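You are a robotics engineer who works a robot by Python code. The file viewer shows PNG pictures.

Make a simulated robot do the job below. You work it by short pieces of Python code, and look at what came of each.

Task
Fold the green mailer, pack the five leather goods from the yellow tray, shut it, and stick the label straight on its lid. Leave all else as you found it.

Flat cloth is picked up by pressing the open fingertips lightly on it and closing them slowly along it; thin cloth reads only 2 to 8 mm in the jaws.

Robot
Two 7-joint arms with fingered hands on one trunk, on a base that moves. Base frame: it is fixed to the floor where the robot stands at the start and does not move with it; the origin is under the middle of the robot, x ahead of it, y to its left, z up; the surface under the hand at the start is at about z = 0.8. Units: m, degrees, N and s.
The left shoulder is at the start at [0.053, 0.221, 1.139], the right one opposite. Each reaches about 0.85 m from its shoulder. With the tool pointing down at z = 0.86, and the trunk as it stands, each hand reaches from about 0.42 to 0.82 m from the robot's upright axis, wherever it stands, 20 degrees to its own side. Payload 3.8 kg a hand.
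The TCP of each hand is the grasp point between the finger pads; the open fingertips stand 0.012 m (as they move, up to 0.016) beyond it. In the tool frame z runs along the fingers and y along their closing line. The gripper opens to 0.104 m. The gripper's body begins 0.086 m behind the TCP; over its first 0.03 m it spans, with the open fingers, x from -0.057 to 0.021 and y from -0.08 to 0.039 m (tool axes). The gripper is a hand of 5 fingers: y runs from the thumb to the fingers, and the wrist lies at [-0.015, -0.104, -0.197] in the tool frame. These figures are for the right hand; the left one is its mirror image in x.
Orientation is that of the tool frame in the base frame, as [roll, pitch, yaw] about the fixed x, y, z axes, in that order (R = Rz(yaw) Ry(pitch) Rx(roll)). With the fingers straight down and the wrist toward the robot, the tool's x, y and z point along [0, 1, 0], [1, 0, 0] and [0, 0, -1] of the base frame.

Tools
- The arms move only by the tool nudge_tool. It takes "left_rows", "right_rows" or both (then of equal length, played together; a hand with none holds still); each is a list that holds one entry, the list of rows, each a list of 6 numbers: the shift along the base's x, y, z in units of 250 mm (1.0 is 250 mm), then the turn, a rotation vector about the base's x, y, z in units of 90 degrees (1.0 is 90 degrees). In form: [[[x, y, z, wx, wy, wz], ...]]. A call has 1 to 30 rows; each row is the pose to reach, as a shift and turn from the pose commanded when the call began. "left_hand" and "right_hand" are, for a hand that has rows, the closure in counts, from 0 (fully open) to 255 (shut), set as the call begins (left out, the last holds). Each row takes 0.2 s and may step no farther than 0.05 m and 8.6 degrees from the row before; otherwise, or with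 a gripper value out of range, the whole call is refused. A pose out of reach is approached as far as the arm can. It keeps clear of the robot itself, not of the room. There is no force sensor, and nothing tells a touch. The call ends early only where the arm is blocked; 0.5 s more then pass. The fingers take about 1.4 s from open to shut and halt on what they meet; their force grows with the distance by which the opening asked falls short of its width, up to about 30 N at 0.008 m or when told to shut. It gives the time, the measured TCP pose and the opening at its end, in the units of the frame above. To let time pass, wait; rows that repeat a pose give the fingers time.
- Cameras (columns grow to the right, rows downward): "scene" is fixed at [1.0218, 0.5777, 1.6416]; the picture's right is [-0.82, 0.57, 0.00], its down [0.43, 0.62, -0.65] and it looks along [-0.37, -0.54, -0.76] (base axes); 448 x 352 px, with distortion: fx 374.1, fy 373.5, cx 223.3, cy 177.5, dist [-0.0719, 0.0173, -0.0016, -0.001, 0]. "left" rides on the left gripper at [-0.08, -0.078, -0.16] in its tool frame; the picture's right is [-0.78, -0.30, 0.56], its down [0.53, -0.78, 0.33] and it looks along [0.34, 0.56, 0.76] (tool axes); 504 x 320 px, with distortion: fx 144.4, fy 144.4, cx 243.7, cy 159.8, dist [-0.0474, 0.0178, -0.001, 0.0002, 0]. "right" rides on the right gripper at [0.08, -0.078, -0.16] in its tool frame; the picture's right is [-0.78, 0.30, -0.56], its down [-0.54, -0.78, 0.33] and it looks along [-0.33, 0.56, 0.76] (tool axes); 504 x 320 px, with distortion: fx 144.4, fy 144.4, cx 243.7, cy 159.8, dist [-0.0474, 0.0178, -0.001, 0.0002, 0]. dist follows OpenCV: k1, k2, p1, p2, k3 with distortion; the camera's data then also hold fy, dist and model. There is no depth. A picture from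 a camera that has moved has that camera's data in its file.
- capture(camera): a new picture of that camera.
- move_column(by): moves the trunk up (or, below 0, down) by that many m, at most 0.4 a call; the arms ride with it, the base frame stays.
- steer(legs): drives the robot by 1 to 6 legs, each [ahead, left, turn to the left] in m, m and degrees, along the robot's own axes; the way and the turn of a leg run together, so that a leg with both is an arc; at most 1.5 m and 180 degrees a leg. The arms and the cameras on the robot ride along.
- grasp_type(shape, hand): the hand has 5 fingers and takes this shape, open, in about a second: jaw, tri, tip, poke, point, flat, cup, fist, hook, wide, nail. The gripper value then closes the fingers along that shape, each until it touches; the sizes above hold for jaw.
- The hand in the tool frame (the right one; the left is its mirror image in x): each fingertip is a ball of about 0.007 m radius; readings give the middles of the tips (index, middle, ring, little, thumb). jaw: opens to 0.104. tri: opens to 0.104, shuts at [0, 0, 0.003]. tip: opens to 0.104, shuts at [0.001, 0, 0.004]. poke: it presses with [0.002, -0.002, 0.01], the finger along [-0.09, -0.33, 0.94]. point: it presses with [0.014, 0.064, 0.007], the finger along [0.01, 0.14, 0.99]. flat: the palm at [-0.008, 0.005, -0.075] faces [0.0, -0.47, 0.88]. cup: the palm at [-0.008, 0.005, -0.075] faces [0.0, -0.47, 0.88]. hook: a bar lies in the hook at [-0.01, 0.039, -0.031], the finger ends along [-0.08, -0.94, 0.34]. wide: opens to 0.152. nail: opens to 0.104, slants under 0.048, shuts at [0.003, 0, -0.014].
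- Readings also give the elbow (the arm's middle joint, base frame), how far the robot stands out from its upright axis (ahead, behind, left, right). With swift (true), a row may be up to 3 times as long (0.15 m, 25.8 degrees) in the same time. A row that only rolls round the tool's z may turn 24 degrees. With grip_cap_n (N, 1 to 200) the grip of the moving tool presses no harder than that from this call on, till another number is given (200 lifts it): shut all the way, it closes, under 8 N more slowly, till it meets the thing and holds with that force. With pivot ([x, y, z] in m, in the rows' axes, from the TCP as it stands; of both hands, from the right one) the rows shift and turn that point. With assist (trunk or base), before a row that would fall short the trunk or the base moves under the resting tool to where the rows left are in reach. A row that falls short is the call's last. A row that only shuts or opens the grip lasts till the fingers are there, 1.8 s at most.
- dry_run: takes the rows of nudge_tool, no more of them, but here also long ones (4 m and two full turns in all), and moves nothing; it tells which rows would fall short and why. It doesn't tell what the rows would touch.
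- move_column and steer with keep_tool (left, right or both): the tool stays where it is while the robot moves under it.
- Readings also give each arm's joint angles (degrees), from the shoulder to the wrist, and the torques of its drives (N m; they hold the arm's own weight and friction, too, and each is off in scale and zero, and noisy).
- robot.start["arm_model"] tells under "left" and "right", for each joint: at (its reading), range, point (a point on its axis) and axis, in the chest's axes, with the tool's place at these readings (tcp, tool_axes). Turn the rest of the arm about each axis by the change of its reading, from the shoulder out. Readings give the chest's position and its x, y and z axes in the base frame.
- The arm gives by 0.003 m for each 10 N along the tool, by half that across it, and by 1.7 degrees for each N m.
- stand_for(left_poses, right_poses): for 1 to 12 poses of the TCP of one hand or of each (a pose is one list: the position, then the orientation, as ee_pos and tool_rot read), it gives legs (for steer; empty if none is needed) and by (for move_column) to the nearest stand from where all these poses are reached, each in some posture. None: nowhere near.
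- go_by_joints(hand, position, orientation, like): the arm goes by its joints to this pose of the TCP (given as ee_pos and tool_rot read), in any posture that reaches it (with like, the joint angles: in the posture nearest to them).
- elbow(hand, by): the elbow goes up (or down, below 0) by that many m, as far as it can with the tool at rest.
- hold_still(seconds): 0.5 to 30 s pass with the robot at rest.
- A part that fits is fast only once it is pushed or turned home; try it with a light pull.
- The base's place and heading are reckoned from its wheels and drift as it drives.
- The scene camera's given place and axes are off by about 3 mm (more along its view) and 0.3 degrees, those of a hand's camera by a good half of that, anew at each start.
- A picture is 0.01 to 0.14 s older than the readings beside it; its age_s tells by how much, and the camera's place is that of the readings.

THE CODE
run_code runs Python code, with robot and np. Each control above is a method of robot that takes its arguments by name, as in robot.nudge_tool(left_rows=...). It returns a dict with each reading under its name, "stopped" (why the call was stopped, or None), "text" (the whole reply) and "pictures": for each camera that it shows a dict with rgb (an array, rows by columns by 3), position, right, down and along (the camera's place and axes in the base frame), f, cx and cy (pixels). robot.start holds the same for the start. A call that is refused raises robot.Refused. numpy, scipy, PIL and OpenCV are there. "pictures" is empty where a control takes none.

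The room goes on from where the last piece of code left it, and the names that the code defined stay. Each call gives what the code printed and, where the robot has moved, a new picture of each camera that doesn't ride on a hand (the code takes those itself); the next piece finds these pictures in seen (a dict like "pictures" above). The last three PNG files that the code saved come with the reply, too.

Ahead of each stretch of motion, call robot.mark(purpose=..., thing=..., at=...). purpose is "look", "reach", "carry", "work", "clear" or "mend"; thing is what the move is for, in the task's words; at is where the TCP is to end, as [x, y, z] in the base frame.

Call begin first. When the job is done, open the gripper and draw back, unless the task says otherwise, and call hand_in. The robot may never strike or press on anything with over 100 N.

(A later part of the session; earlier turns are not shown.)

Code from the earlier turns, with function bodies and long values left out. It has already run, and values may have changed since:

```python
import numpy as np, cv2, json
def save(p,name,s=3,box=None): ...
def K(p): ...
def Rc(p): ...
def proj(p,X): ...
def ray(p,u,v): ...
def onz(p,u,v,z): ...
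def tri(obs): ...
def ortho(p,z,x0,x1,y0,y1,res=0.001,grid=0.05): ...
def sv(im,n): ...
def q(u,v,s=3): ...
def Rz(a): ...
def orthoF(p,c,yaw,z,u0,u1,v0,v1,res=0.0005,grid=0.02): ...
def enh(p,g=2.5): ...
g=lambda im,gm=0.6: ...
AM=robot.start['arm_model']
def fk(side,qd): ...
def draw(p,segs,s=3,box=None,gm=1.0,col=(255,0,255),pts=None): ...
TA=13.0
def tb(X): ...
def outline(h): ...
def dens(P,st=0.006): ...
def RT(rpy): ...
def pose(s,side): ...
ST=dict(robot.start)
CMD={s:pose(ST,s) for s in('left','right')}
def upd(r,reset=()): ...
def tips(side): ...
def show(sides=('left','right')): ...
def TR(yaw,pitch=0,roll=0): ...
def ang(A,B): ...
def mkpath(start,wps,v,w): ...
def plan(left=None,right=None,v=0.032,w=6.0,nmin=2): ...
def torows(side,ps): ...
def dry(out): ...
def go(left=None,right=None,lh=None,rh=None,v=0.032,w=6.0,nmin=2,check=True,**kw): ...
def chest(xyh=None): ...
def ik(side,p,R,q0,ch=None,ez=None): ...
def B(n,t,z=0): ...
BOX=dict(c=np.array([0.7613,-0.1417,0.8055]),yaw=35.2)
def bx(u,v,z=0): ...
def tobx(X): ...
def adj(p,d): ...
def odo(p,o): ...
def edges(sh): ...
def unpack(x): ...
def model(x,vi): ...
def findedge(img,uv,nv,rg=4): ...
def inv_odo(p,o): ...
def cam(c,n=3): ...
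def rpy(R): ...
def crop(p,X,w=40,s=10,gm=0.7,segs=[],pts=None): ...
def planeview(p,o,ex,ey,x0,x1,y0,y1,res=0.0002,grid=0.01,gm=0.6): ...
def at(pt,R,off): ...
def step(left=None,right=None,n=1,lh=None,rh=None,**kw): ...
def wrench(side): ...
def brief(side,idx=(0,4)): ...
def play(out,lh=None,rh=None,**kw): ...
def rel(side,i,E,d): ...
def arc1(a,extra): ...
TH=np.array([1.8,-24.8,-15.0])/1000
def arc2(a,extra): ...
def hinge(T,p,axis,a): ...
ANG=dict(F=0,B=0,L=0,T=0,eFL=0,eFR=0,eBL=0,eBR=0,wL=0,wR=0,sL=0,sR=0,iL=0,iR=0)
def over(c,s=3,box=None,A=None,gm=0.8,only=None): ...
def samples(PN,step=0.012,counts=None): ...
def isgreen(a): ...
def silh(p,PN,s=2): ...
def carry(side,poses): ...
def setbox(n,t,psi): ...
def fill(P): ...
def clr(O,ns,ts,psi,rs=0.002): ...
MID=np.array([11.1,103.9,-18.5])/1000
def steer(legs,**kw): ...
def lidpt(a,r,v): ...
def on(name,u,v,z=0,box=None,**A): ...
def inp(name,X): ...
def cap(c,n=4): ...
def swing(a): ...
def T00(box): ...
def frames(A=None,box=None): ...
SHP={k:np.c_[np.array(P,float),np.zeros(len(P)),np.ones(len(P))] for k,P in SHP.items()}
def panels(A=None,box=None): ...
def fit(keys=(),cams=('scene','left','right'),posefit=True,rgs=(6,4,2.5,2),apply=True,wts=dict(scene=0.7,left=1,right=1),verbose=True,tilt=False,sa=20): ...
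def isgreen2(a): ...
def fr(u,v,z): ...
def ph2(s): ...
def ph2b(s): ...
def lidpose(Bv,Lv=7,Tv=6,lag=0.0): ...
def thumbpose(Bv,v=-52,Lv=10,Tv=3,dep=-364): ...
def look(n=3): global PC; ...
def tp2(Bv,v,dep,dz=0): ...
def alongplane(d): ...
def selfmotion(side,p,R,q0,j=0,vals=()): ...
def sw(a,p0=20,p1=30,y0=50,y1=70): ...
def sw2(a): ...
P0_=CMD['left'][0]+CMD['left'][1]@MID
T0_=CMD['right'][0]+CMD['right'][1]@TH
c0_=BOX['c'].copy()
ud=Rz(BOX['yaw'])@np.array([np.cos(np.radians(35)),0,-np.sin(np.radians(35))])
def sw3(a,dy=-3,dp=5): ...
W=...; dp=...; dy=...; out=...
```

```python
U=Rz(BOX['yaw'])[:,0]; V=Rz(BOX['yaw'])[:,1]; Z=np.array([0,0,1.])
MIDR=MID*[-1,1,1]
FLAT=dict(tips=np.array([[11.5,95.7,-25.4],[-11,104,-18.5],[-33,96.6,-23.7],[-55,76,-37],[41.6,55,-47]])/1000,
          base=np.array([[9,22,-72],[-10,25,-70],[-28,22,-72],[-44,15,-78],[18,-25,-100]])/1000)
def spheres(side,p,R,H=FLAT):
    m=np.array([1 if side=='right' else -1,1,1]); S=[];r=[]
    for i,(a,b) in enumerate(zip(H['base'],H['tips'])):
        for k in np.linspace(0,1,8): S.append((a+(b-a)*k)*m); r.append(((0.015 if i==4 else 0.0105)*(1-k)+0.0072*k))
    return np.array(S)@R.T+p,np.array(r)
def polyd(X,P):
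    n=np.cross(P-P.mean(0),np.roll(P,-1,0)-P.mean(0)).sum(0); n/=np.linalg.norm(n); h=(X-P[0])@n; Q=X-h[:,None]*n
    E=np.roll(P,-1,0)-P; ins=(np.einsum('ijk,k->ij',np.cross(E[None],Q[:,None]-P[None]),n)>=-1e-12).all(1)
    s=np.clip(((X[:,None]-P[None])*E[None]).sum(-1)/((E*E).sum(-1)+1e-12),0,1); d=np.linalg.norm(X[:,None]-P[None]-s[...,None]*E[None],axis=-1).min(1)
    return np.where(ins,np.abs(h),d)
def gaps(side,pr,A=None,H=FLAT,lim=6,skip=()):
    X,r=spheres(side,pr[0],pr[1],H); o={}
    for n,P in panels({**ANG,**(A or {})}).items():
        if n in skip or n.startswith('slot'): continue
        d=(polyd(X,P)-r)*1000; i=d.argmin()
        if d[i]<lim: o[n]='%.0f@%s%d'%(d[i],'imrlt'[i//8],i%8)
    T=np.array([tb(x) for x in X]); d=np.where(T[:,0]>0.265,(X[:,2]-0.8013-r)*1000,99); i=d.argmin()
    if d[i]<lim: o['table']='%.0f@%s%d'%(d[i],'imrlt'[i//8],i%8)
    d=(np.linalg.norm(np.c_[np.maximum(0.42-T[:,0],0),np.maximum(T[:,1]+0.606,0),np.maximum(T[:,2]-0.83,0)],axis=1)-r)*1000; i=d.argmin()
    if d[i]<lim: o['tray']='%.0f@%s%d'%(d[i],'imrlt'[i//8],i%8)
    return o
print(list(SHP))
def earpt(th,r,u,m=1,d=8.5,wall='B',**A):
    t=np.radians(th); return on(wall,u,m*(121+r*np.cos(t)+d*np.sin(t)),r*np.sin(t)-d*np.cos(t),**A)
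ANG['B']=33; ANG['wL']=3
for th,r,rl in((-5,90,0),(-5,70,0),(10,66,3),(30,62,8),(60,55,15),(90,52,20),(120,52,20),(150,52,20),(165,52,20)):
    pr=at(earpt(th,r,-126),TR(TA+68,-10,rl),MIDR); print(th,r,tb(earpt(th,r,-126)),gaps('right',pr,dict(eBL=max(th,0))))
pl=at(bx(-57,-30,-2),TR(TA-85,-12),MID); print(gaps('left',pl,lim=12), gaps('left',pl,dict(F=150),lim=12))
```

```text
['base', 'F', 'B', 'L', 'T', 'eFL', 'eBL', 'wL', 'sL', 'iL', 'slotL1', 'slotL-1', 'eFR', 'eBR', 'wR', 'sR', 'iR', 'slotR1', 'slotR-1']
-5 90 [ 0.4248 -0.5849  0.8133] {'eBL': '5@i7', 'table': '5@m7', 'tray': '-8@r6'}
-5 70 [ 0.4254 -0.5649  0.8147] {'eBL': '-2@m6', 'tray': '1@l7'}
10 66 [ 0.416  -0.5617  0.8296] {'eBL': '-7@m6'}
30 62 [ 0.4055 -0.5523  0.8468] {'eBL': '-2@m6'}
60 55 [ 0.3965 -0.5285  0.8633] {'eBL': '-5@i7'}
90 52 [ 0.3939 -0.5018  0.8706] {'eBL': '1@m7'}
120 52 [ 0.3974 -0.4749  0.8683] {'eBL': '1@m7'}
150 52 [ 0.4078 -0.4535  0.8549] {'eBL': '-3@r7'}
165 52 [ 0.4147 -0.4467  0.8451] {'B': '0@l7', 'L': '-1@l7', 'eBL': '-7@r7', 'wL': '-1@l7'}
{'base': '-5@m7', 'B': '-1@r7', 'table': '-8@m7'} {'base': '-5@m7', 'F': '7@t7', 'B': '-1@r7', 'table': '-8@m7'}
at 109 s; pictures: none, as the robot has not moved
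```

```python
p,R=pose(ST,'right')
NAILC=[[(8,25,-75),(4,50,-47),(2,43,-22),(1.7,23.9,-12.8)],[(-10,25,-70),(-9,28,-28),(-9,3,-25),(-8.7,-3.8,-47)],[(-28,22,-72),(-27,25,-33),(-26,1,-33),(-25.4,-7,-55.3)],[(-44,15,-78),(-41,18,-44),(-39,-1,-42),(-37.2,-8.4,-61)],[(10,-25,-100),(5,-50,-58),(2,-47,-25),(1.8,-24.8,-15)]]
segs=[np.array(c)/1000@R.T+p for c in NAILC]
sv(crop(enh(PC['left']),p+R@[0,0,-0.04],w=55,s=9,gm=0.6,segs=segs),'/tmp/a.png')
sv(crop(enh(PC['left']),p+R@[0,0,-0.04],w=55,s=9,gm=0.6),'/tmp/b.png')
sv(crop(enh(PC['right']),p+R@[0,0,-0.04],w=60,s=8,gm=0.6,segs=segs),'/tmp/c.png')
print(SHP['eBL'],SHP['wL'],SHP['T'],SHP['eFL'])
```

```text
[[ -84.5  121.     0.     1. ]
 [-156.   121.     0.     1. ]
 [-152.5  173.     0.     1. ]
 [-140.   198.     0.     1. ]
 [ -84.5  198.     0.     1. ]] [[-161.   113.     0.     1. ]
 [-164.   127.     0.     1. ]
 [-172.   141.     0.     1. ]
 [-188.   157.     0.     1. ]
 [-206.   169.     0.     1. ]
 [-229.   182.     0.     1. ]
 [-285.5  182.     0.     1. ]
 [-310.   113.     0.     1. ]] [[-316.   109.     0.     1. ]
 [-371.   109.     0.     1. ]
 [-382.   104.5    0.     1. ]
 [-387.    94.     0.     1. ]
 [-387.   -94.     0.     1. ]
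 [-382.  -104.5    0.     1. ]
 [-371.  -109.     0.     1. ]
 [-316.  -109.     0.     1. ]] [[ 84.5 121.    0.    1. ]
 [156.  121.    0.    1. ]
 [152.5 173.    0.    1. ]
 [140.  198.    0.    1. ]
 [ 84.5 198.    0.    1. ]]
at 109 s; pictures: a.png, b.png, c.png
```

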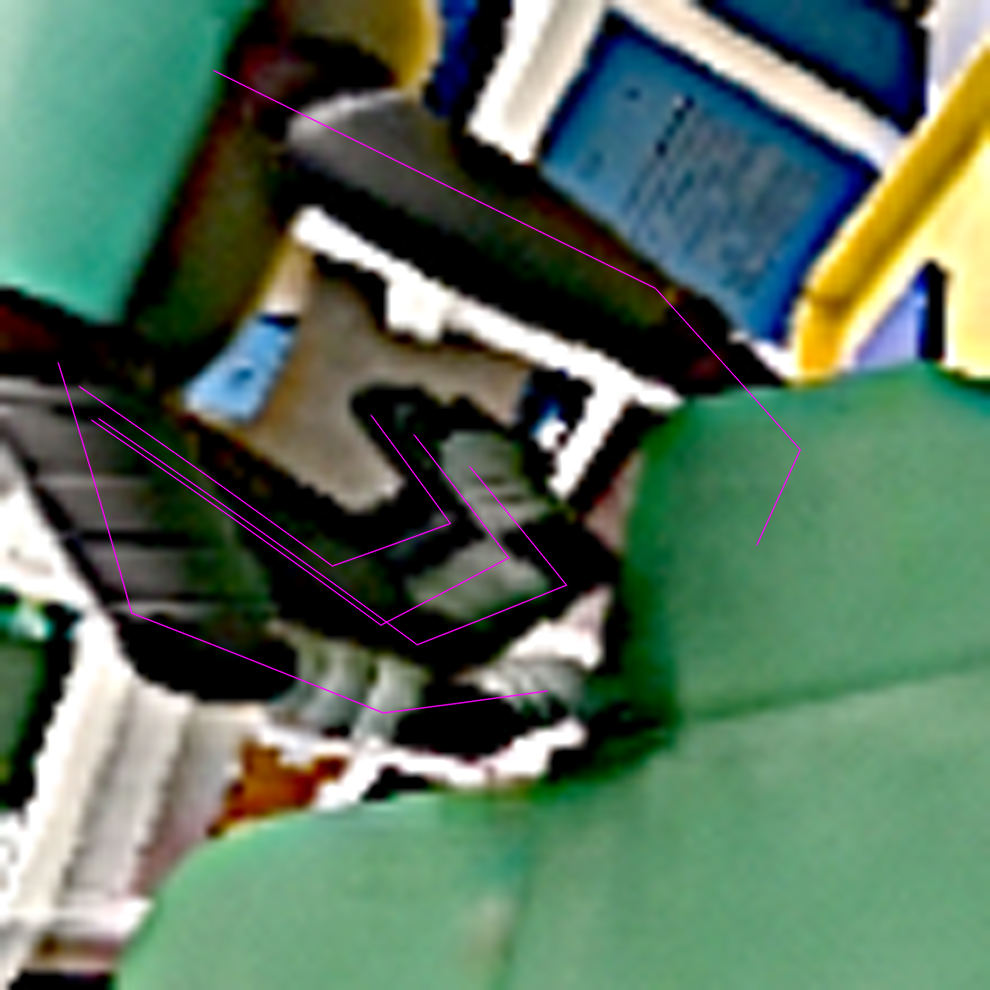

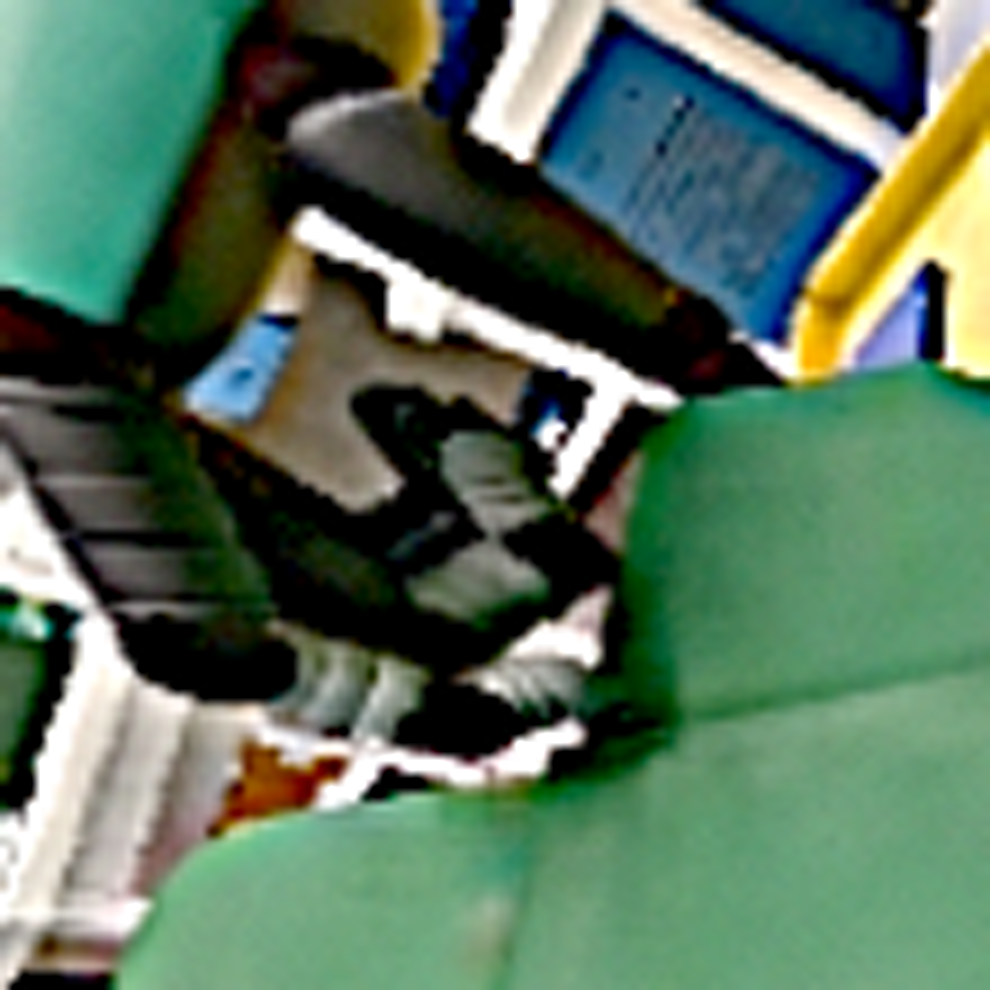

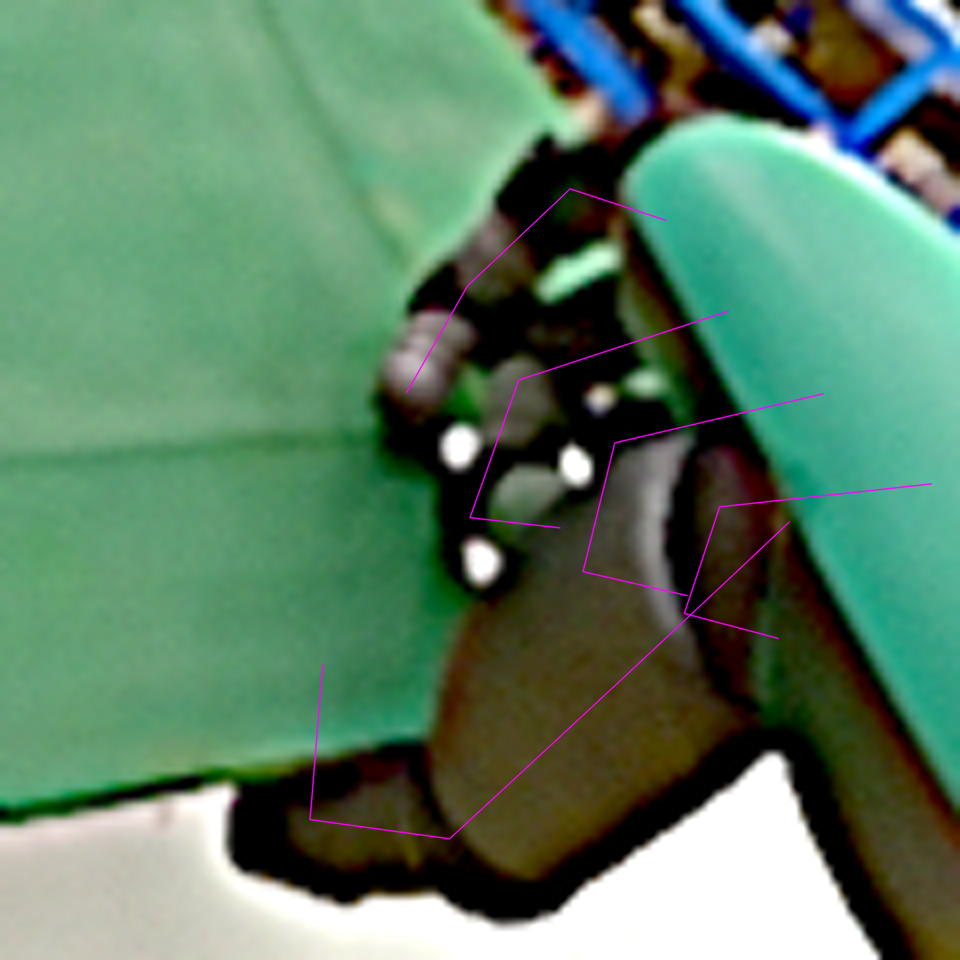

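```python
def mkH(chains,rad):
    S=[];r=[];nm=[]
    for f,(c,rr) in enumerate(zip(chains,rad)):
        c=np.array(c,float)
        for j in range(len(c)-1):
            for k in np.linspace(0,1,5)[1:]:
                S.append(c[j]+(c[j+1]-c[j])*k); r.append(rr[j]+(rr[j+1]-rr[j])*k); nm.append('%s%.1f'%('imrltP'[min(f,5)],j+k))
    return np.array(S)/1000,np.array(r)/1000,nm
PALM=[[(5,15,-78),(0,-40,-130),(-15,-104,-197)],[(-38,10,-82),(-32,-40,-130),(-15,-104,-197)],[(80,-78,-160),(80,-78,-161)]]; PR=[[17,22,42],[17,22,42],[25,25]]
def Hnail(d=0):
    c=[[(8,25,-75),(4,48+d*.5,-49),(2,42+d*.8,-22),(1.7,23.9+d,-12.8)]]+NAILC[1:4]+[[(10,-22,-100),(5,-45-d*.5,-55),(2,-47-d*.8,-25),(1.8,-24.8-d,-15)]]
    return mkH(c+PALM,[[10,9.5,8,7.2]]*4+[[14,12,9,7.2]]+PR)
HFLAT=mkH([[b*1000,t*1000] if 0 else [b*1000,(b+(t-b)*.5)*1000,t*1000] for b,t in zip(FLAT['base'],FLAT['tips'])]+PALM,[[10,9,7.2]]*4+[[14,11,7.2]]+PR)
def gaps(side,pr,A=None,H=HFLAT,lim=6,skip=()):
    S,r,nm=H; X=(S*[1 if side=='right' else -1,1,1])@pr[1].T+pr[0]; o={}
    def put(n,d):
        i=d.argmin()
        if d[i]*1000<lim: o[n]='%.0f@%s'%(d[i]*1000,nm[i])
    for n,P in panels({**ANG,**(A or {})}).items():
        if n in skip or n.startswith('slot'): continue
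        put(n,polyd(X,P)-r)
    T=X@Rz(TA); put('table',np.where(T[:,0]>0.265,X[:,2]-0.8013-r,9))
    put('tray',np.linalg.norm(np.c_[np.maximum(0.42-T[:,0],0),np.maximum(T[:,1]+0.606,0),np.maximum(T[:,2]-0.83,0)],axis=1)-r)
    put('disp',np.linalg.norm(np.c_[np.maximum(np.abs(T[:,0]-0.375)-0.065,0),np.maximum(np.abs(T[:,1]-0.013)-0.067,0),np.maximum(T[:,2]-0.88,0)],axis=1)-r)
    put('board',np.linalg.norm(np.c_[np.maximum(np.abs(T[:,0]-0.565)-0.1,0),np.maximum(-0.02-T[:,1],0),np.maximum(T[:,2]-1.07,0)],axis=1)-r)
    return o
HN=Hnail(); ANG['B']=32
def ePose(th,r=60,u=-124):
    f=np.clip(th/150,0,1); return at(earpt(th,r,u),TR(TA+70,28-16*f,22),TH)
for u,v in((-260,165),(-220,172),(-180,178),(-150,181),(-124,181)):
    print(u,gaps('right',at(on('B',u,v,-14),TR(TA+70,28,22),TH),H=HN))
for th in (-5,15,30,60,90,120,135,150,165): print(th,gaps('right',ePose(th),dict(eBL=max(0,th)),H=HN))
pl=at(bx(-57,-30,-2),TR(TA-85,-12),MID)
out=plan(right=[at(on('B',-220,172,-14),TR(TA+68,29,10),TH),at(on('B',-170,180,-14),TR(TA+70,28,20),TH)]+[ePose(t) for t in(-5,15,30,60,90,120,150)]); dry(out)
q=np.array(ST['right_joint angles'])
for o in out['right'][::2]:
    q,e,_=ik('right',*o,q); print(q.round(0),round(e,1))
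```

```text
-260 {'L': '-3@i2.0', 'wL': '-7@i2.5'}
-220 {'L': '2@i2.0', 'wL': '-9@m0.8'}
-180 {'wL': '-8@m0.8'}
-150 {'eBL': '4@t1.8', 'wL': '-8@m0.8'}
-124 {'B': '5@i2.0', 'eBL': '-2@i2.5', 'wL': '-8@i2.0', 'table': '2@t2.0', 'tray': '4@t1.0'}
-5 {'B': '5@i2.0', 'eBL': '-3@i2.5', 'wL': '-8@i2.0', 'table': '2@t2.0', 'tray': '5@t1.0'}
15 {'eBL': '-6@m1.8', 'wL': '-3@r1.0'}
30 {'eBL': '-8@m2.0', 'wL': '3@l1.0'}
60 {'eBL': '-3@m2.2'}
90 {'eBL': '-0@m2.2'}
120 {'eBL': '1@m2.2'}
135 {'eBL': '1@m2.0'}
150 {'eBL': '-0@m2.0'}
165 {'B': '5@r2.0', 'L': '-2@l1.0', 'eBL': '0@m2.0'}
dry(12 rows): every row is in reach
[ 80.  27. -71.  35. 140. -59. -83.] 0.0
[ 76.  32. -72.  42. 142. -64. -78.] 0.0
[ 71.  37. -73.  49. 145. -65. -73.] 0.0
[ 70.  47. -75.  67. 143. -59. -67.] 0.0
[ 77.  48. -80.  78. 136. -54. -53.] 0.0
[ 81.  38. -85.  73. 130. -54. -46.] 0.0
at 109 s; pictures: scene
```

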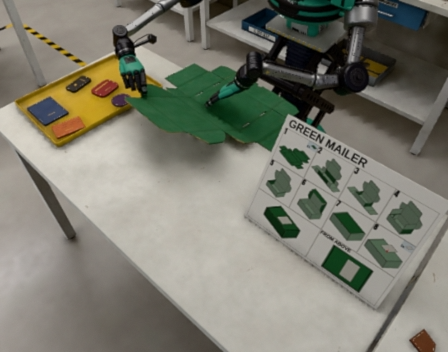

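```python
def ePose(th,r=61,u=-126,y=70,p0=28,p1=14,rl=-20):
    f=np.clip(th/150,0,1); return at(earpt(th,r,u),TR(TA+y,p0+(p1-p0)*f,rl),TH)
for u,v in((-260,167),(-220,176),(-180,180),(-150,182),(-126,182)):
    print(u,gaps('right',at(on('B',u,v,-13),TR(TA+70,30,-20),TH),H=HN))
for th in (-4,15,30,60,90,120,135,150,165): print(th,gaps('right',ePose(th),dict(eBL=max(0,th)),H=HN))
out=plan(right=[at(on('B',-220,176,-13),TR(TA+68,30,-10),TH),at(on('B',-170,180,-13),TR(TA+70,30,-20),TH)]+[ePose(t) for t in(-4,15,30,60,90,120,150)]); dry(out)
q=np.array(ST['right_joint angles'])
for o in out['right'][::2]:
    q,e,_=ik('right',*o,q); print(q.round(0),round(e,1), 'cam',tb(o[0]+o[1]@[0.08,-0.078,-0.16]))
print(np.array(AM['right']['range']).T)
```

```text
-260 {'L': '4@i2.8', 'wL': '-3@m2.0'}
-220 {'wL': '-4@m2.0'}
-180 {'wL': '-5@m2.0'}
-150 {'eBL': '2@t1.8', 'wL': '-2@i3.0'}
-126 {'eBL': '-5@i3.0', 'table': '3@t2.0'}
-4 {'B': '5@i2.5', 'eBL': '-6@i3.0', 'table': '4@t2.0'}
15 {'eBL': '1@t3.0'}
30 {'eBL': '1@t3.0'}
60 {'eBL': '1@t3.0'}
90 {'eBL': '1@t3.0'}
120 {'eBL': '1@m2.0'}
135 {'eBL': '1@m2.0'}
150 {'eBL': '1@t3.0'}
165 {'eBL': '1@t3.0'}
dry(12 rows): every row is in reach
[ 78.  31. -71.  42. 139. -55. -85.] 0.0 cam [ 0.4198 -0.6205  0.9829]
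[ 70.  45. -69.  66. 138. -44. -92.] 0.0 cam [ 0.3627 -0.6323  0.9402]
[  61.   53.  -68.   82.  137.  -34. -100.] 0.0 cam [ 0.3079 -0.6307  0.8967]
[ 64.  61. -74.  96. 130. -27. -89.] 0.0 cam [ 0.2679 -0.6202  0.9155]
[ 76.  61. -83. 107. 101. -24. -52.] 0.0 cam [ 0.2492 -0.5661  0.96  ]
[ 77.  50. -84. 104.  76. -28. -27.] 0.0 cam [ 0.2601 -0.5     0.9594]
[[ -66.  -23. -147.    2. -164. -115. -172.]
 [ 170.  147.  147.  144.  164.  115.  172.]]
at 109 s; pictures: scene
```

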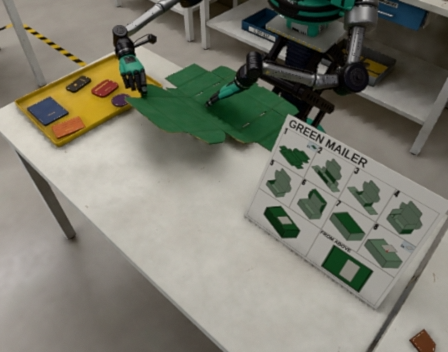

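```python
TH2=TH+[0,-0.0055,0.001]
Rr=TR(TA+73,32,-20)
wr=[at(on('B',-225,178,-13),TR(TA+68,32,-10),TH2),at(on('B',-175,183,-12),Rr,TH2),at(on('B',-130,183,-12),Rr,TH2)]
wl=[at(bx(-57,45,14),TR(TA-80,-12),MID),at(bx(-55,-22,14),TR(TA-85,-12),MID),at(bx(-55,-30,-3),TR(TA-85,-12),MID)+(0.012,)]
robot.mark(purpose='reach',thing='green mailer (back ear)',at=wr[-1][0].tolist())
go(left=wl,right=wr,rh=145,v=0.026)
look(); fit(['B','wL','eBL'],rgs=(8,6,4,2.5,2)); brief('left',(1,)); brief('right')
print(inp('B',tips('right')[4]),inp('B',tips('right')[0]), tobx(tips('left')[1]))
for c in ['scene','left','right']: sv(over(c,2),f'/tmp/v_{c}.png')
```

```text
dry(7 rows): every row is in reach
fit tbl [ 0.3089 -0.3567  0.803 ] psi 174.42 pitch 0.0 roll 0.0 {'B': '30.2±0.0', 'wL': '3.6±0.6', 'eBL': '0.5±0.6'} n [84, 60, 25] med px 0.39
left z 0.8075 err [-0.   0.1  4. ] deg 1.1 F [-2.1  4.5 20.8] tips [[10.3, 107.2, -22.3]]
right z 0.8239 err [1.2 0.4 1.1] deg 0.2 F [ -3.  -10.3  22.9] tips [[-0.1, 29.6, -14.5], [0.8, -30.9, -14.0]]
[-140.7728  189.3655  -15.3191] [-156.2007  137.3408   11.4525] [-59.7517 -18.5438   6.0074]
at 111 s; pictures: scene, v_scene.png, v_left.png, v_right.png
```

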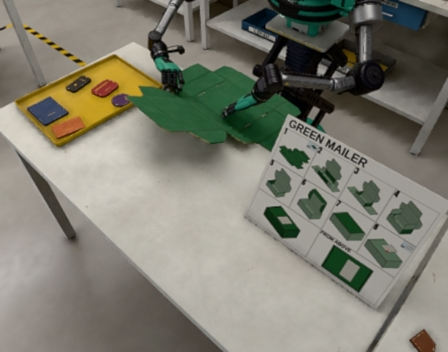

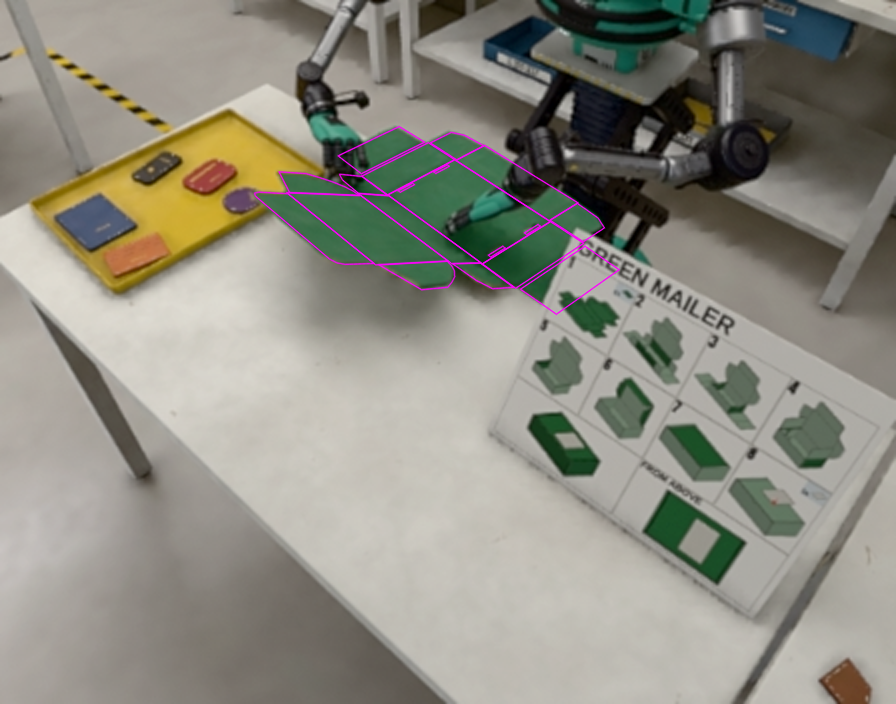

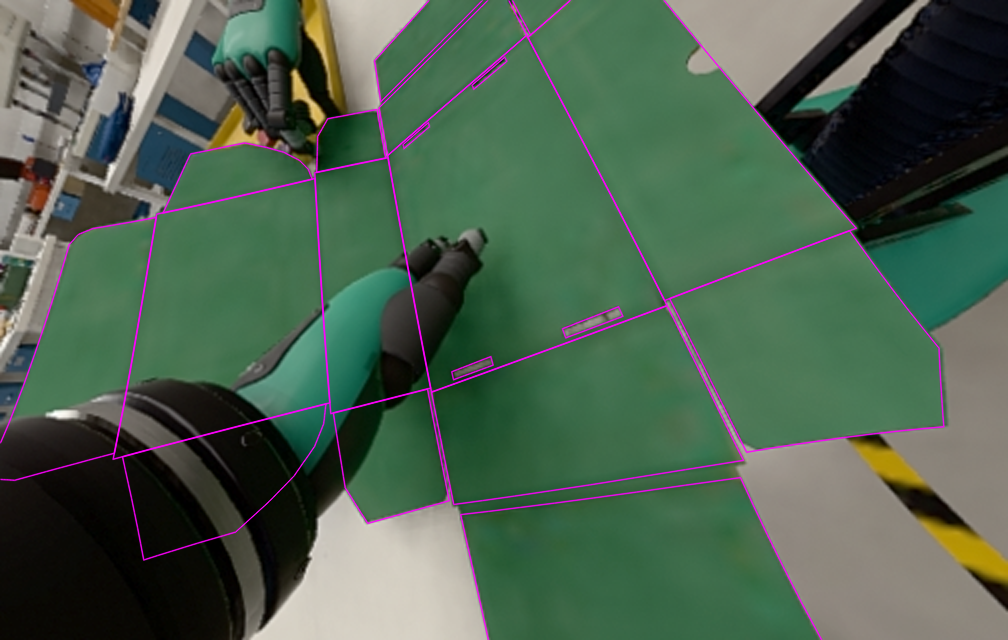

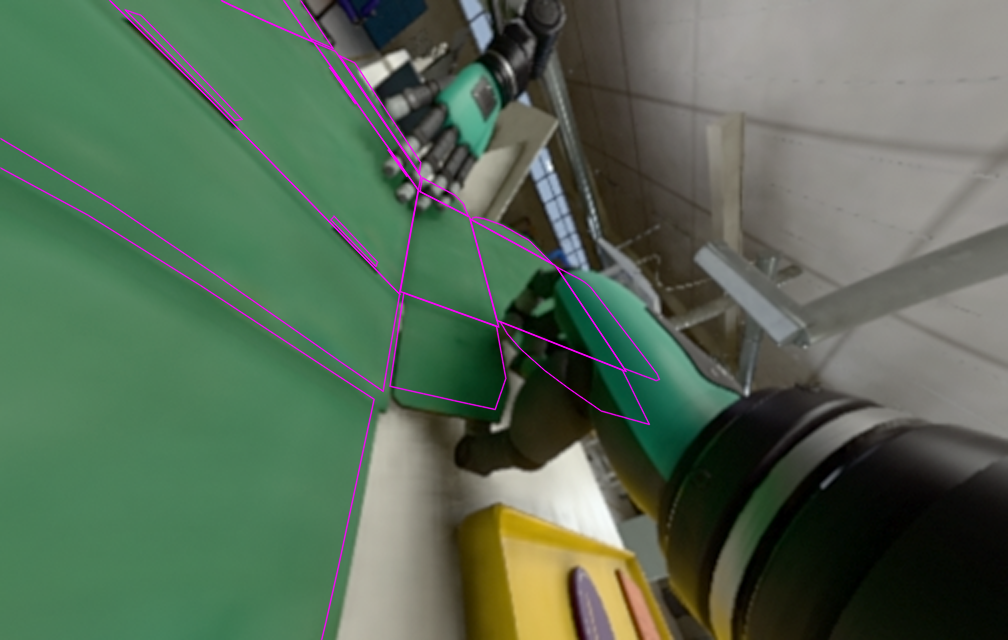

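```python
TH2=np.array([0.001,-0.0309,-0.014]); HN2=Hnail(6)
U=Rz(BOX['yaw'])[:,0]; V=Rz(BOX['yaw'])[:,1]
def ePose(th,r=60,u=-124,y=73,p0=32,p1=18,rl=-20):
    f=np.clip(th/150,0,1); return at(earpt(th,r,u),TR(TA+y,p0+(p1-p0)*f,rl+8*f),TH2)
ANG['B']=32
robot.mark(purpose='work',thing='green mailer (back ear)',at=ePose(135)[0].tolist())
go(right=[ePose(0,62,-130)]+[ePose(t) for t in(20,45,70,95,115,135)],v=0.024)
ANG['eBL']=135; look(); fit(['B','eBL'],rgs=(8,6,4,2.5,2)); print(inp('eBL',tips('right')[4]))
sv(over('left',2),'/tmp/a.png')
go(right=[ePose(t) for t in(115,95,75)],v=0.024)
ANG['eBL']=85; look(); fit(['B','eBL'],rgs=(12,8,6,4,2.5,2)); print(inp('eBL',tips('right')[4]))
for c in ['left','right']: sv(over(c,2),f'/tmp/v_{c}.png')
```

```text
dry(8 rows): every row is in reach
fit tbl [ 0.3084 -0.3577  0.803 ] psi 174.65 pitch 0.0 roll 0.0 {'B': '35.0±0.1', 'eBL': '125.2±18.8'} n [90, 48, 41] med px 0.37
[-128.1666  182.2692    4.1166]
dry(4 rows): every row is in reach
fit tbl [ 0.309 -0.358  0.803] psi 174.73 pitch 0.0 roll 0.0 {'B': '34.3±0.0', 'eBL': '68.0±4.3'} n [85, 57, 54] med px 0.38
[-124.2988  185.1506   -3.202 ]
at 115 s; pictures: scene, a.png, v_left.png, v_right.png
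```

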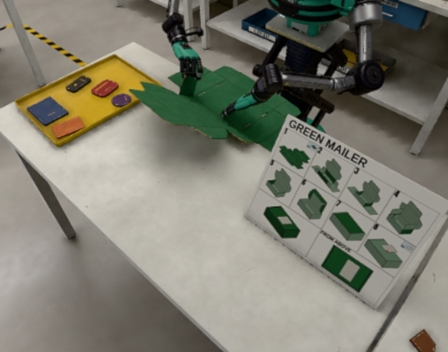

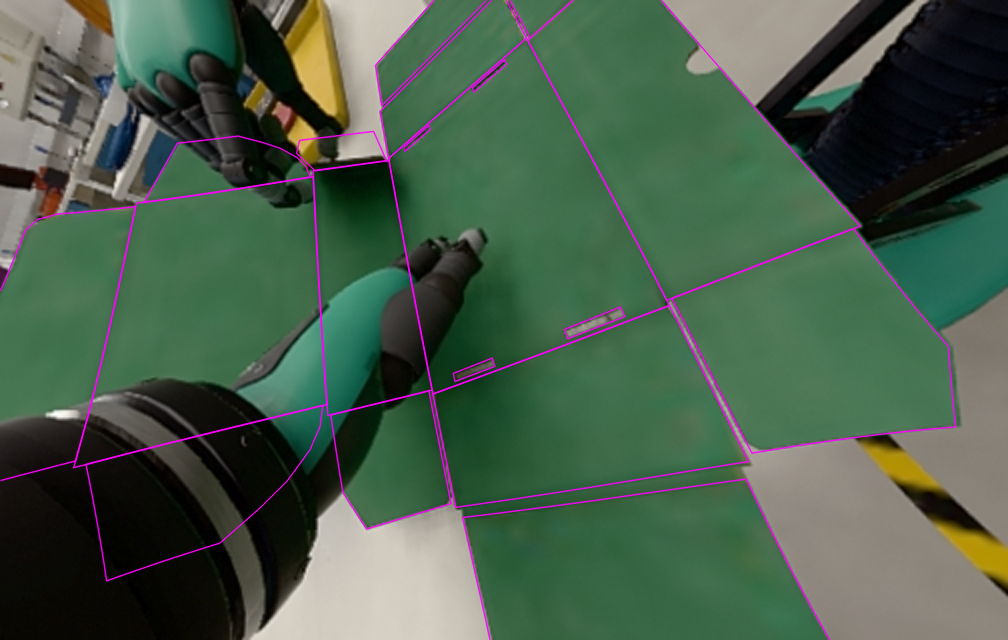

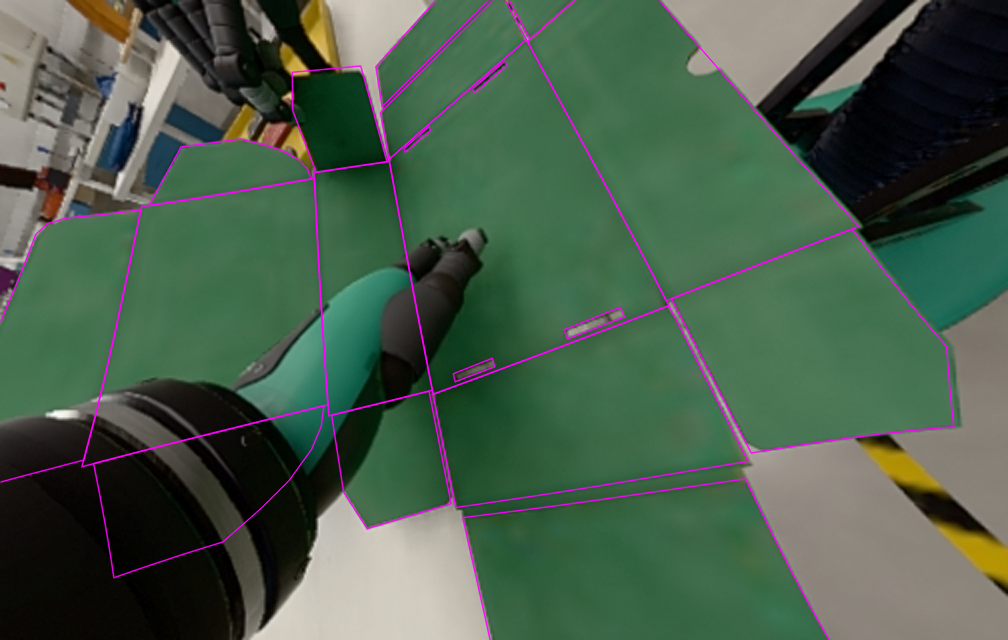

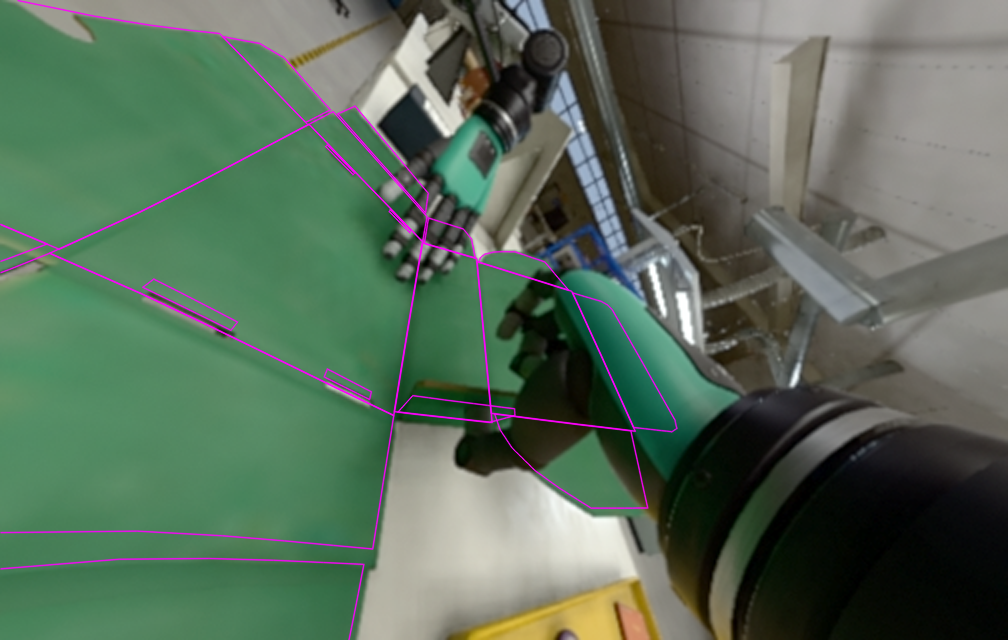

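```python
go(right=[ePose(t) for t in(58,40)],v=0.024)
ANG['eBL']=60; look(); fit(['B','eBL'],rgs=(12,8,6,4,2.5,2)); print(inp('eBL',tips('right')[4]))
for c in ['left','right']: sv(over(c,2),f'/tmp/v_{c}.png')
```

```text
dry(3 rows): every row is in reach
fit tbl [ 0.3093 -0.3572  0.803 ] psi 174.80 pitch 0.0 roll 0.0 {'B': '34.5±0.0', 'eBL': '48.4±0.3'} n [89, 54, 49] med px 0.39
[-124.7068  181.8012  -18.1957]
at 116 s; pictures: scene, v_left.png, v_right.png
```

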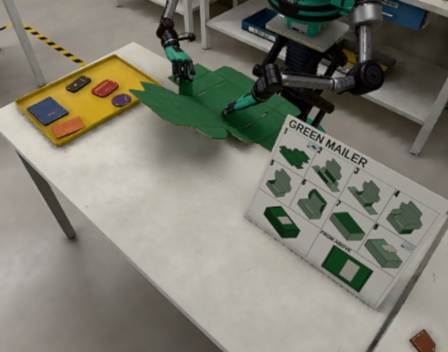

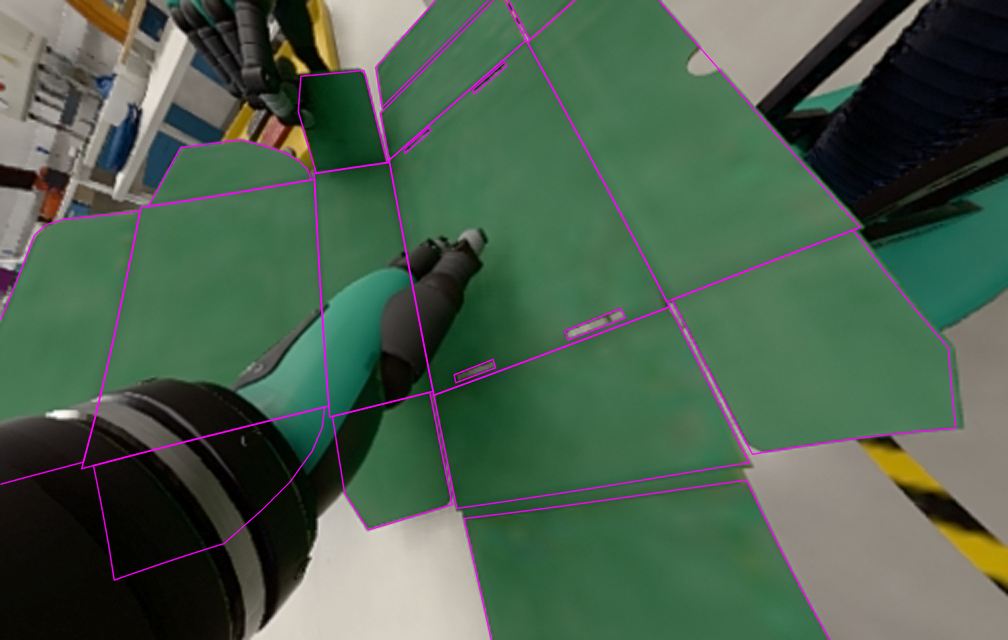

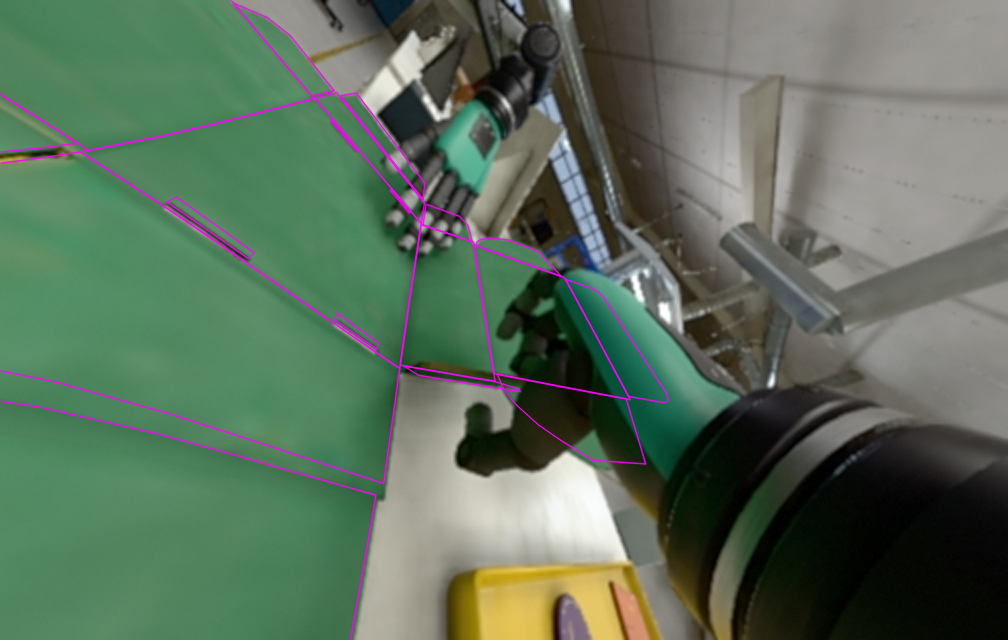

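```python
ANG['B']=33
ep=lambda t:ePose(t,r=58,u=-116,p1=14)
for t in (150,165,174): print(gaps('right',ep(t),dict(eBL=t),H=HN2))
out=plan(right=[ep(t) for t in(60,85,110,135,155,174)],v=0.028); out['right']+=[out['right'][-1]]*8
assert dry(out); play(out)
ANG['eBL']=172; look(); fit(['B'],rgs=(8,6,4,2.5,2)); print(inp('B',tips('right')[4])); brief('right')
sv(over('right',2),'/tmp/a.png')
go(right=[ep(t) for t in(150,125,100,75,55)],v=0.028)
ANG['eBL']=70; look(); fit(['B','eBL'],rgs=(12,8,6,4,2.5,2)); print(inp('eBL',tips('right')[4]))
for c in ['left','right']: sv(over(c,2),f'/tmp/v_{c}.png')
```

```text
{'eBL': '2@t3.0'}
{'eBL': '2@t3.0'}
{'eBL': '3@t3.0'}
dry(14 rows): every row is in reach
fit tbl [ 0.3084 -0.3586  0.803 ] psi 174.67 pitch 0.0 roll 0.0 {'B': '29.6±0.0'} n [107, 60, 33] med px 0.45
[-116.0401   62.5067   17.3587]
right z 0.8283 err [-0.4 -1.1  0.4] deg 0.2 F [-2.4 -8.2 25.1] tips [[-0.1, 29.6, -14.5], [1.0, -29.8, -14.5]]
dry(6 rows): every row is in reach
fit tbl [ 0.3101 -0.3571  0.803 ] psi 174.72 pitch 0.0 roll 0.0 {'B': '30.0±0.0', 'eBL': '59.6±3.3'} n [90, 64, 50] med px 0.29
[-116.4987  180.6388  -13.9188]
at 120 s; pictures: scene, a.png, v_left.png, v_right.png
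```

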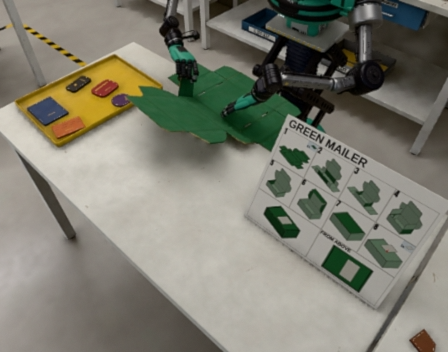

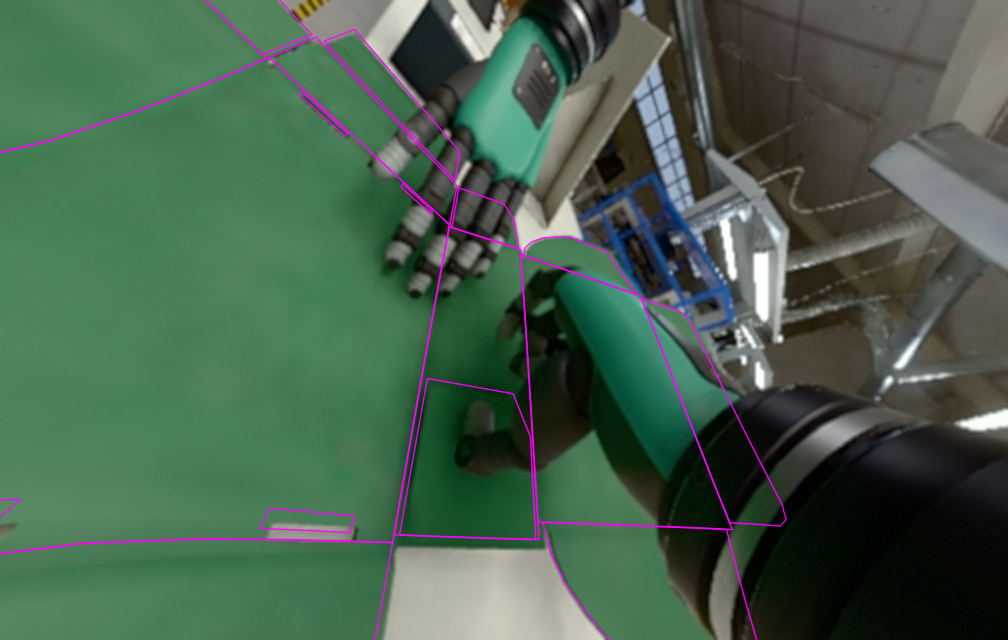

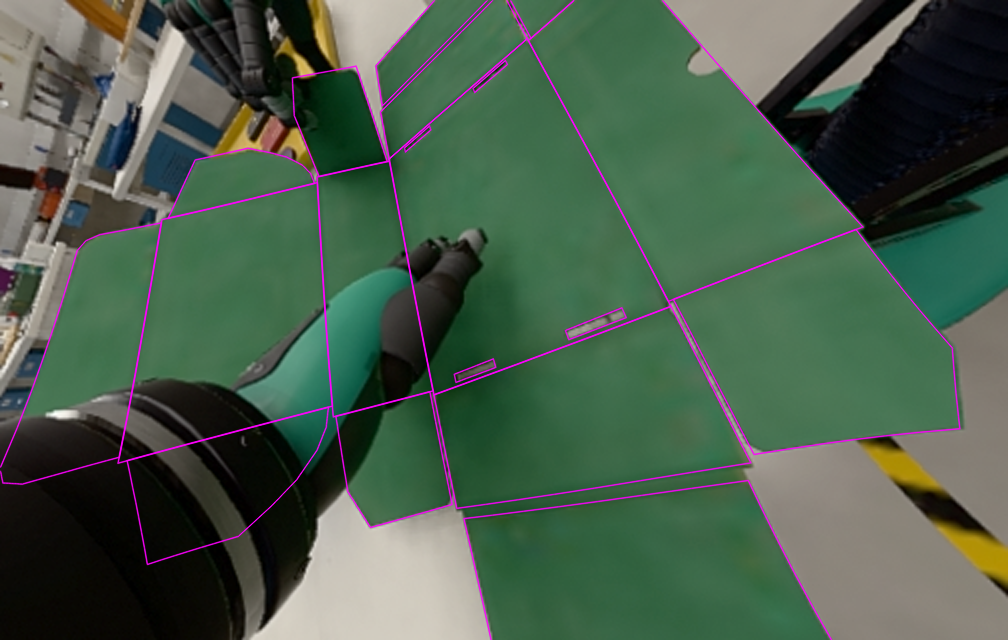

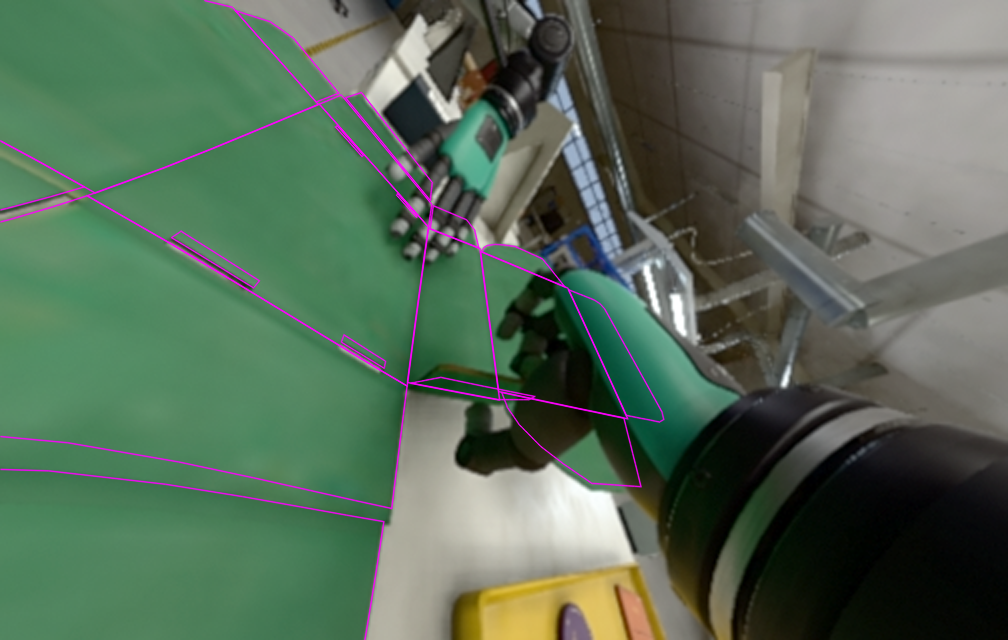

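```python
ANG['eBL']=63.5; ANG['B']=30.5
U=Rz(BOX['yaw'])[:,0]; V=Rz(BOX['yaw'])[:,1]
def qpath(side,out,k=2):
    q=np.array(ST[side+'_joint angles']); L=out[side]
    for i,o in enumerate(L):
        q,e,_=ik(side,*o,q)
        if i%k==0 or i==len(L)-1: print(i,q.round(0),round(e,1))
def inpt(th,r=60,u=45,d=8.5,m=1):
    # point on the outer face of the inner wall, r from its crease, side wall flat
    return on('iL' if m>0 else 'iR',u,m*(207.5+r),-d,**{('iL' if m>0 else 'iR'):max(th,0)})+(Z*th*0.001 if th<0 else 0)
def iPose(th,r=58,u=45,y=68,p0=33,p1=18):
    f=np.clip(th/150,0,1); return at(inpt(th,r,u-15*f),TR(TA+y+6*f,p0+(p1-p0)*f,0),TH2)
pl=at(bx(5,158,-3),TR(TA-88,-3),MID)
print('left',gaps('left',pl,lim=12),gaps('left',pl,dict(iL=150),lim=12),gaps('left',pl,dict(iL=158),lim=12))
print('pre',gaps('right',iPose(-5,r=95),H=HN2))
for th in (-5,15,30,60,90,120,150): print(th,tb(inpt(th)),gaps('right',iPose(th),dict(iL=max(0,th)),H=HN2))
wr=[at(earpt(45,100,-110),TR(TA+72,30,-12),TH2),at(bx(0,290,45),TR(TA+69,32,-4),TH2),iPose(8,r=100),iPose(-5,r=92),iPose(-5)]
out=plan(right=wr+[iPose(t) for t in(20,45,70,95,120,150)]); dry(out); qpath('right',out)
```

```text
left {'base': '9@r1.5', 'sL': '-5@r2.0', 'table': '-9@m2.0'} {'base': '9@r1.5', 'sL': '-5@r2.0', 'table': '-9@m2.0'} {'base': '9@r1.5', 'sL': '-5@r2.0', 'iL': '4@i1.2', 'table': '-9@m2.0'}
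pre {}
-5 [ 0.2407 -0.6193  0.7895] {'iL': '-0@t1.5'}
15 [ 0.2407 -0.6194  0.8112] {'iL': '0@t3.0'}
30 [ 0.2411 -0.6153  0.8273] {'iL': '1@t3.0'}
60 [ 0.2429 -0.5959  0.854 ] {'iL': '1@t3.0'}
90 [ 0.2456 -0.5661  0.8676] {'iL': '1@t3.0'}
120 [ 0.2486 -0.5338  0.8648] {'iL': '2@t3.0'}
150 [ 0.2511 -0.5072  0.8466] {'iL': '2@t3.0'}
dry(15 rows): every row is in reach
0 [ 66.  64. -74. 102. 131. -29. -83.] 0.0
2 [ 58.  74. -68. 105. 147. -35. -94.] 0.0
4 [  51.   83.  -68.  107.  161.  -39. -105.] 0.0
6 [ -18.   85.   -5.  109.  164.  -42. -111.] 0.0
8 [  -6.   75.  -18.  109.  151.  -39. -105.] 0.0
10 [  2.  82. -20. 117. 145. -36. -90.] 0.0
12 [ 24.  72. -33. 121. 112. -40. -56.] 0.0
14 [ 33.  62. -42. 119.  95. -45. -44.] 0.0
at 120 s; pictures: scene
```

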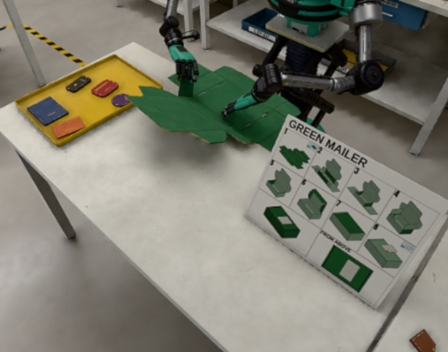

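```python
def iPose(th,r=58,u=45,y=68,p0=33,p1=18,rl=0):
    f=np.clip(th/150,0,1); return at(inpt(th,r,u-15*f),TR(TA+y+(74-y)*f,p0+(p1-p0)*f,rl*(1-f)),TH2)
def qrange(side,out):
    q=np.array(ST[side+'_joint angles']); Q=[];E=[]
    for o in out[side]:
        q,e,_=ik(side,*o,q); Q.append(q);E.append(e)
    Q=np.array(Q); return 'min %s max %s step %.0f err %.1f'%(Q.min(0).round(0),Q.max(0).round(0),np.abs(np.diff(Q,axis=0)).max(),max(E))
for y,p0,rl in((68,26,0),(55,28,0),(45,28,0),(55,28,-12),(68,26,-12),(80,26,0)):
    ip=lambda th,r=58:iPose(th,r,y=y,p0=p0,rl=rl)
    wr=[at(earpt(45,100,-110),TR(TA+70,28,-12),TH2),at(bx(0,290,45),ip(0)[1],TH2),ip(8,r=100),ip(-5,r=92),ip(-5)]
    out=plan(right=wr+[ip(t) for t in(20,45,70,95,120,150)]); print(y,p0,rl,qrange('right',out),gaps('right',ip(-5),H=HN2))
```

```text
68 26 0 min [  50.   64.  -82.  103.  110.  -39. -110.] max [ 68.  90. -72. 122. 163. -28. -49.] step 14 err 0.0 {'iL': '-2@t1.5'}
55 28 0 min [  -3.   62. -147.  103.   95.  -44. -108.] max [118.  95. -24. 124. 164. -15. -44.] step 123 err 18.0 {'iL': '-5@t1.5'}
45 28 0 min [  55.   65. -147.  103.  129.  -29. -106.] max [122.  99. -73. 126. 164.  -4. -67.] step 45 err 19.6 {'iL': '-8@t1.5', 'table': '6@m2.0'}
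55 28 -12 min [  53.   64. -147.  103.  129.  -29. -121.] max [122.  99. -72. 127. 164.  -9. -72.] step 53 err 18.2 {'iL': '-6@t1.5'}
68 26 -12 min [  18.   64. -147.  103.  100.  -39. -124.] max [118.  93. -46. 124. 164. -23. -45.] step 99 err 3.0 {'iL': '-3@t1.5'}
80 26 0 min [  51.   64.  -82.  102.  109.  -52. -108.] max [ 68.  85. -71. 120. 155. -28. -49.] step 13 err 0.0 {'iL': '-0@t1.5'}
at 120 s; pictures: none, as the robot has not moved
```

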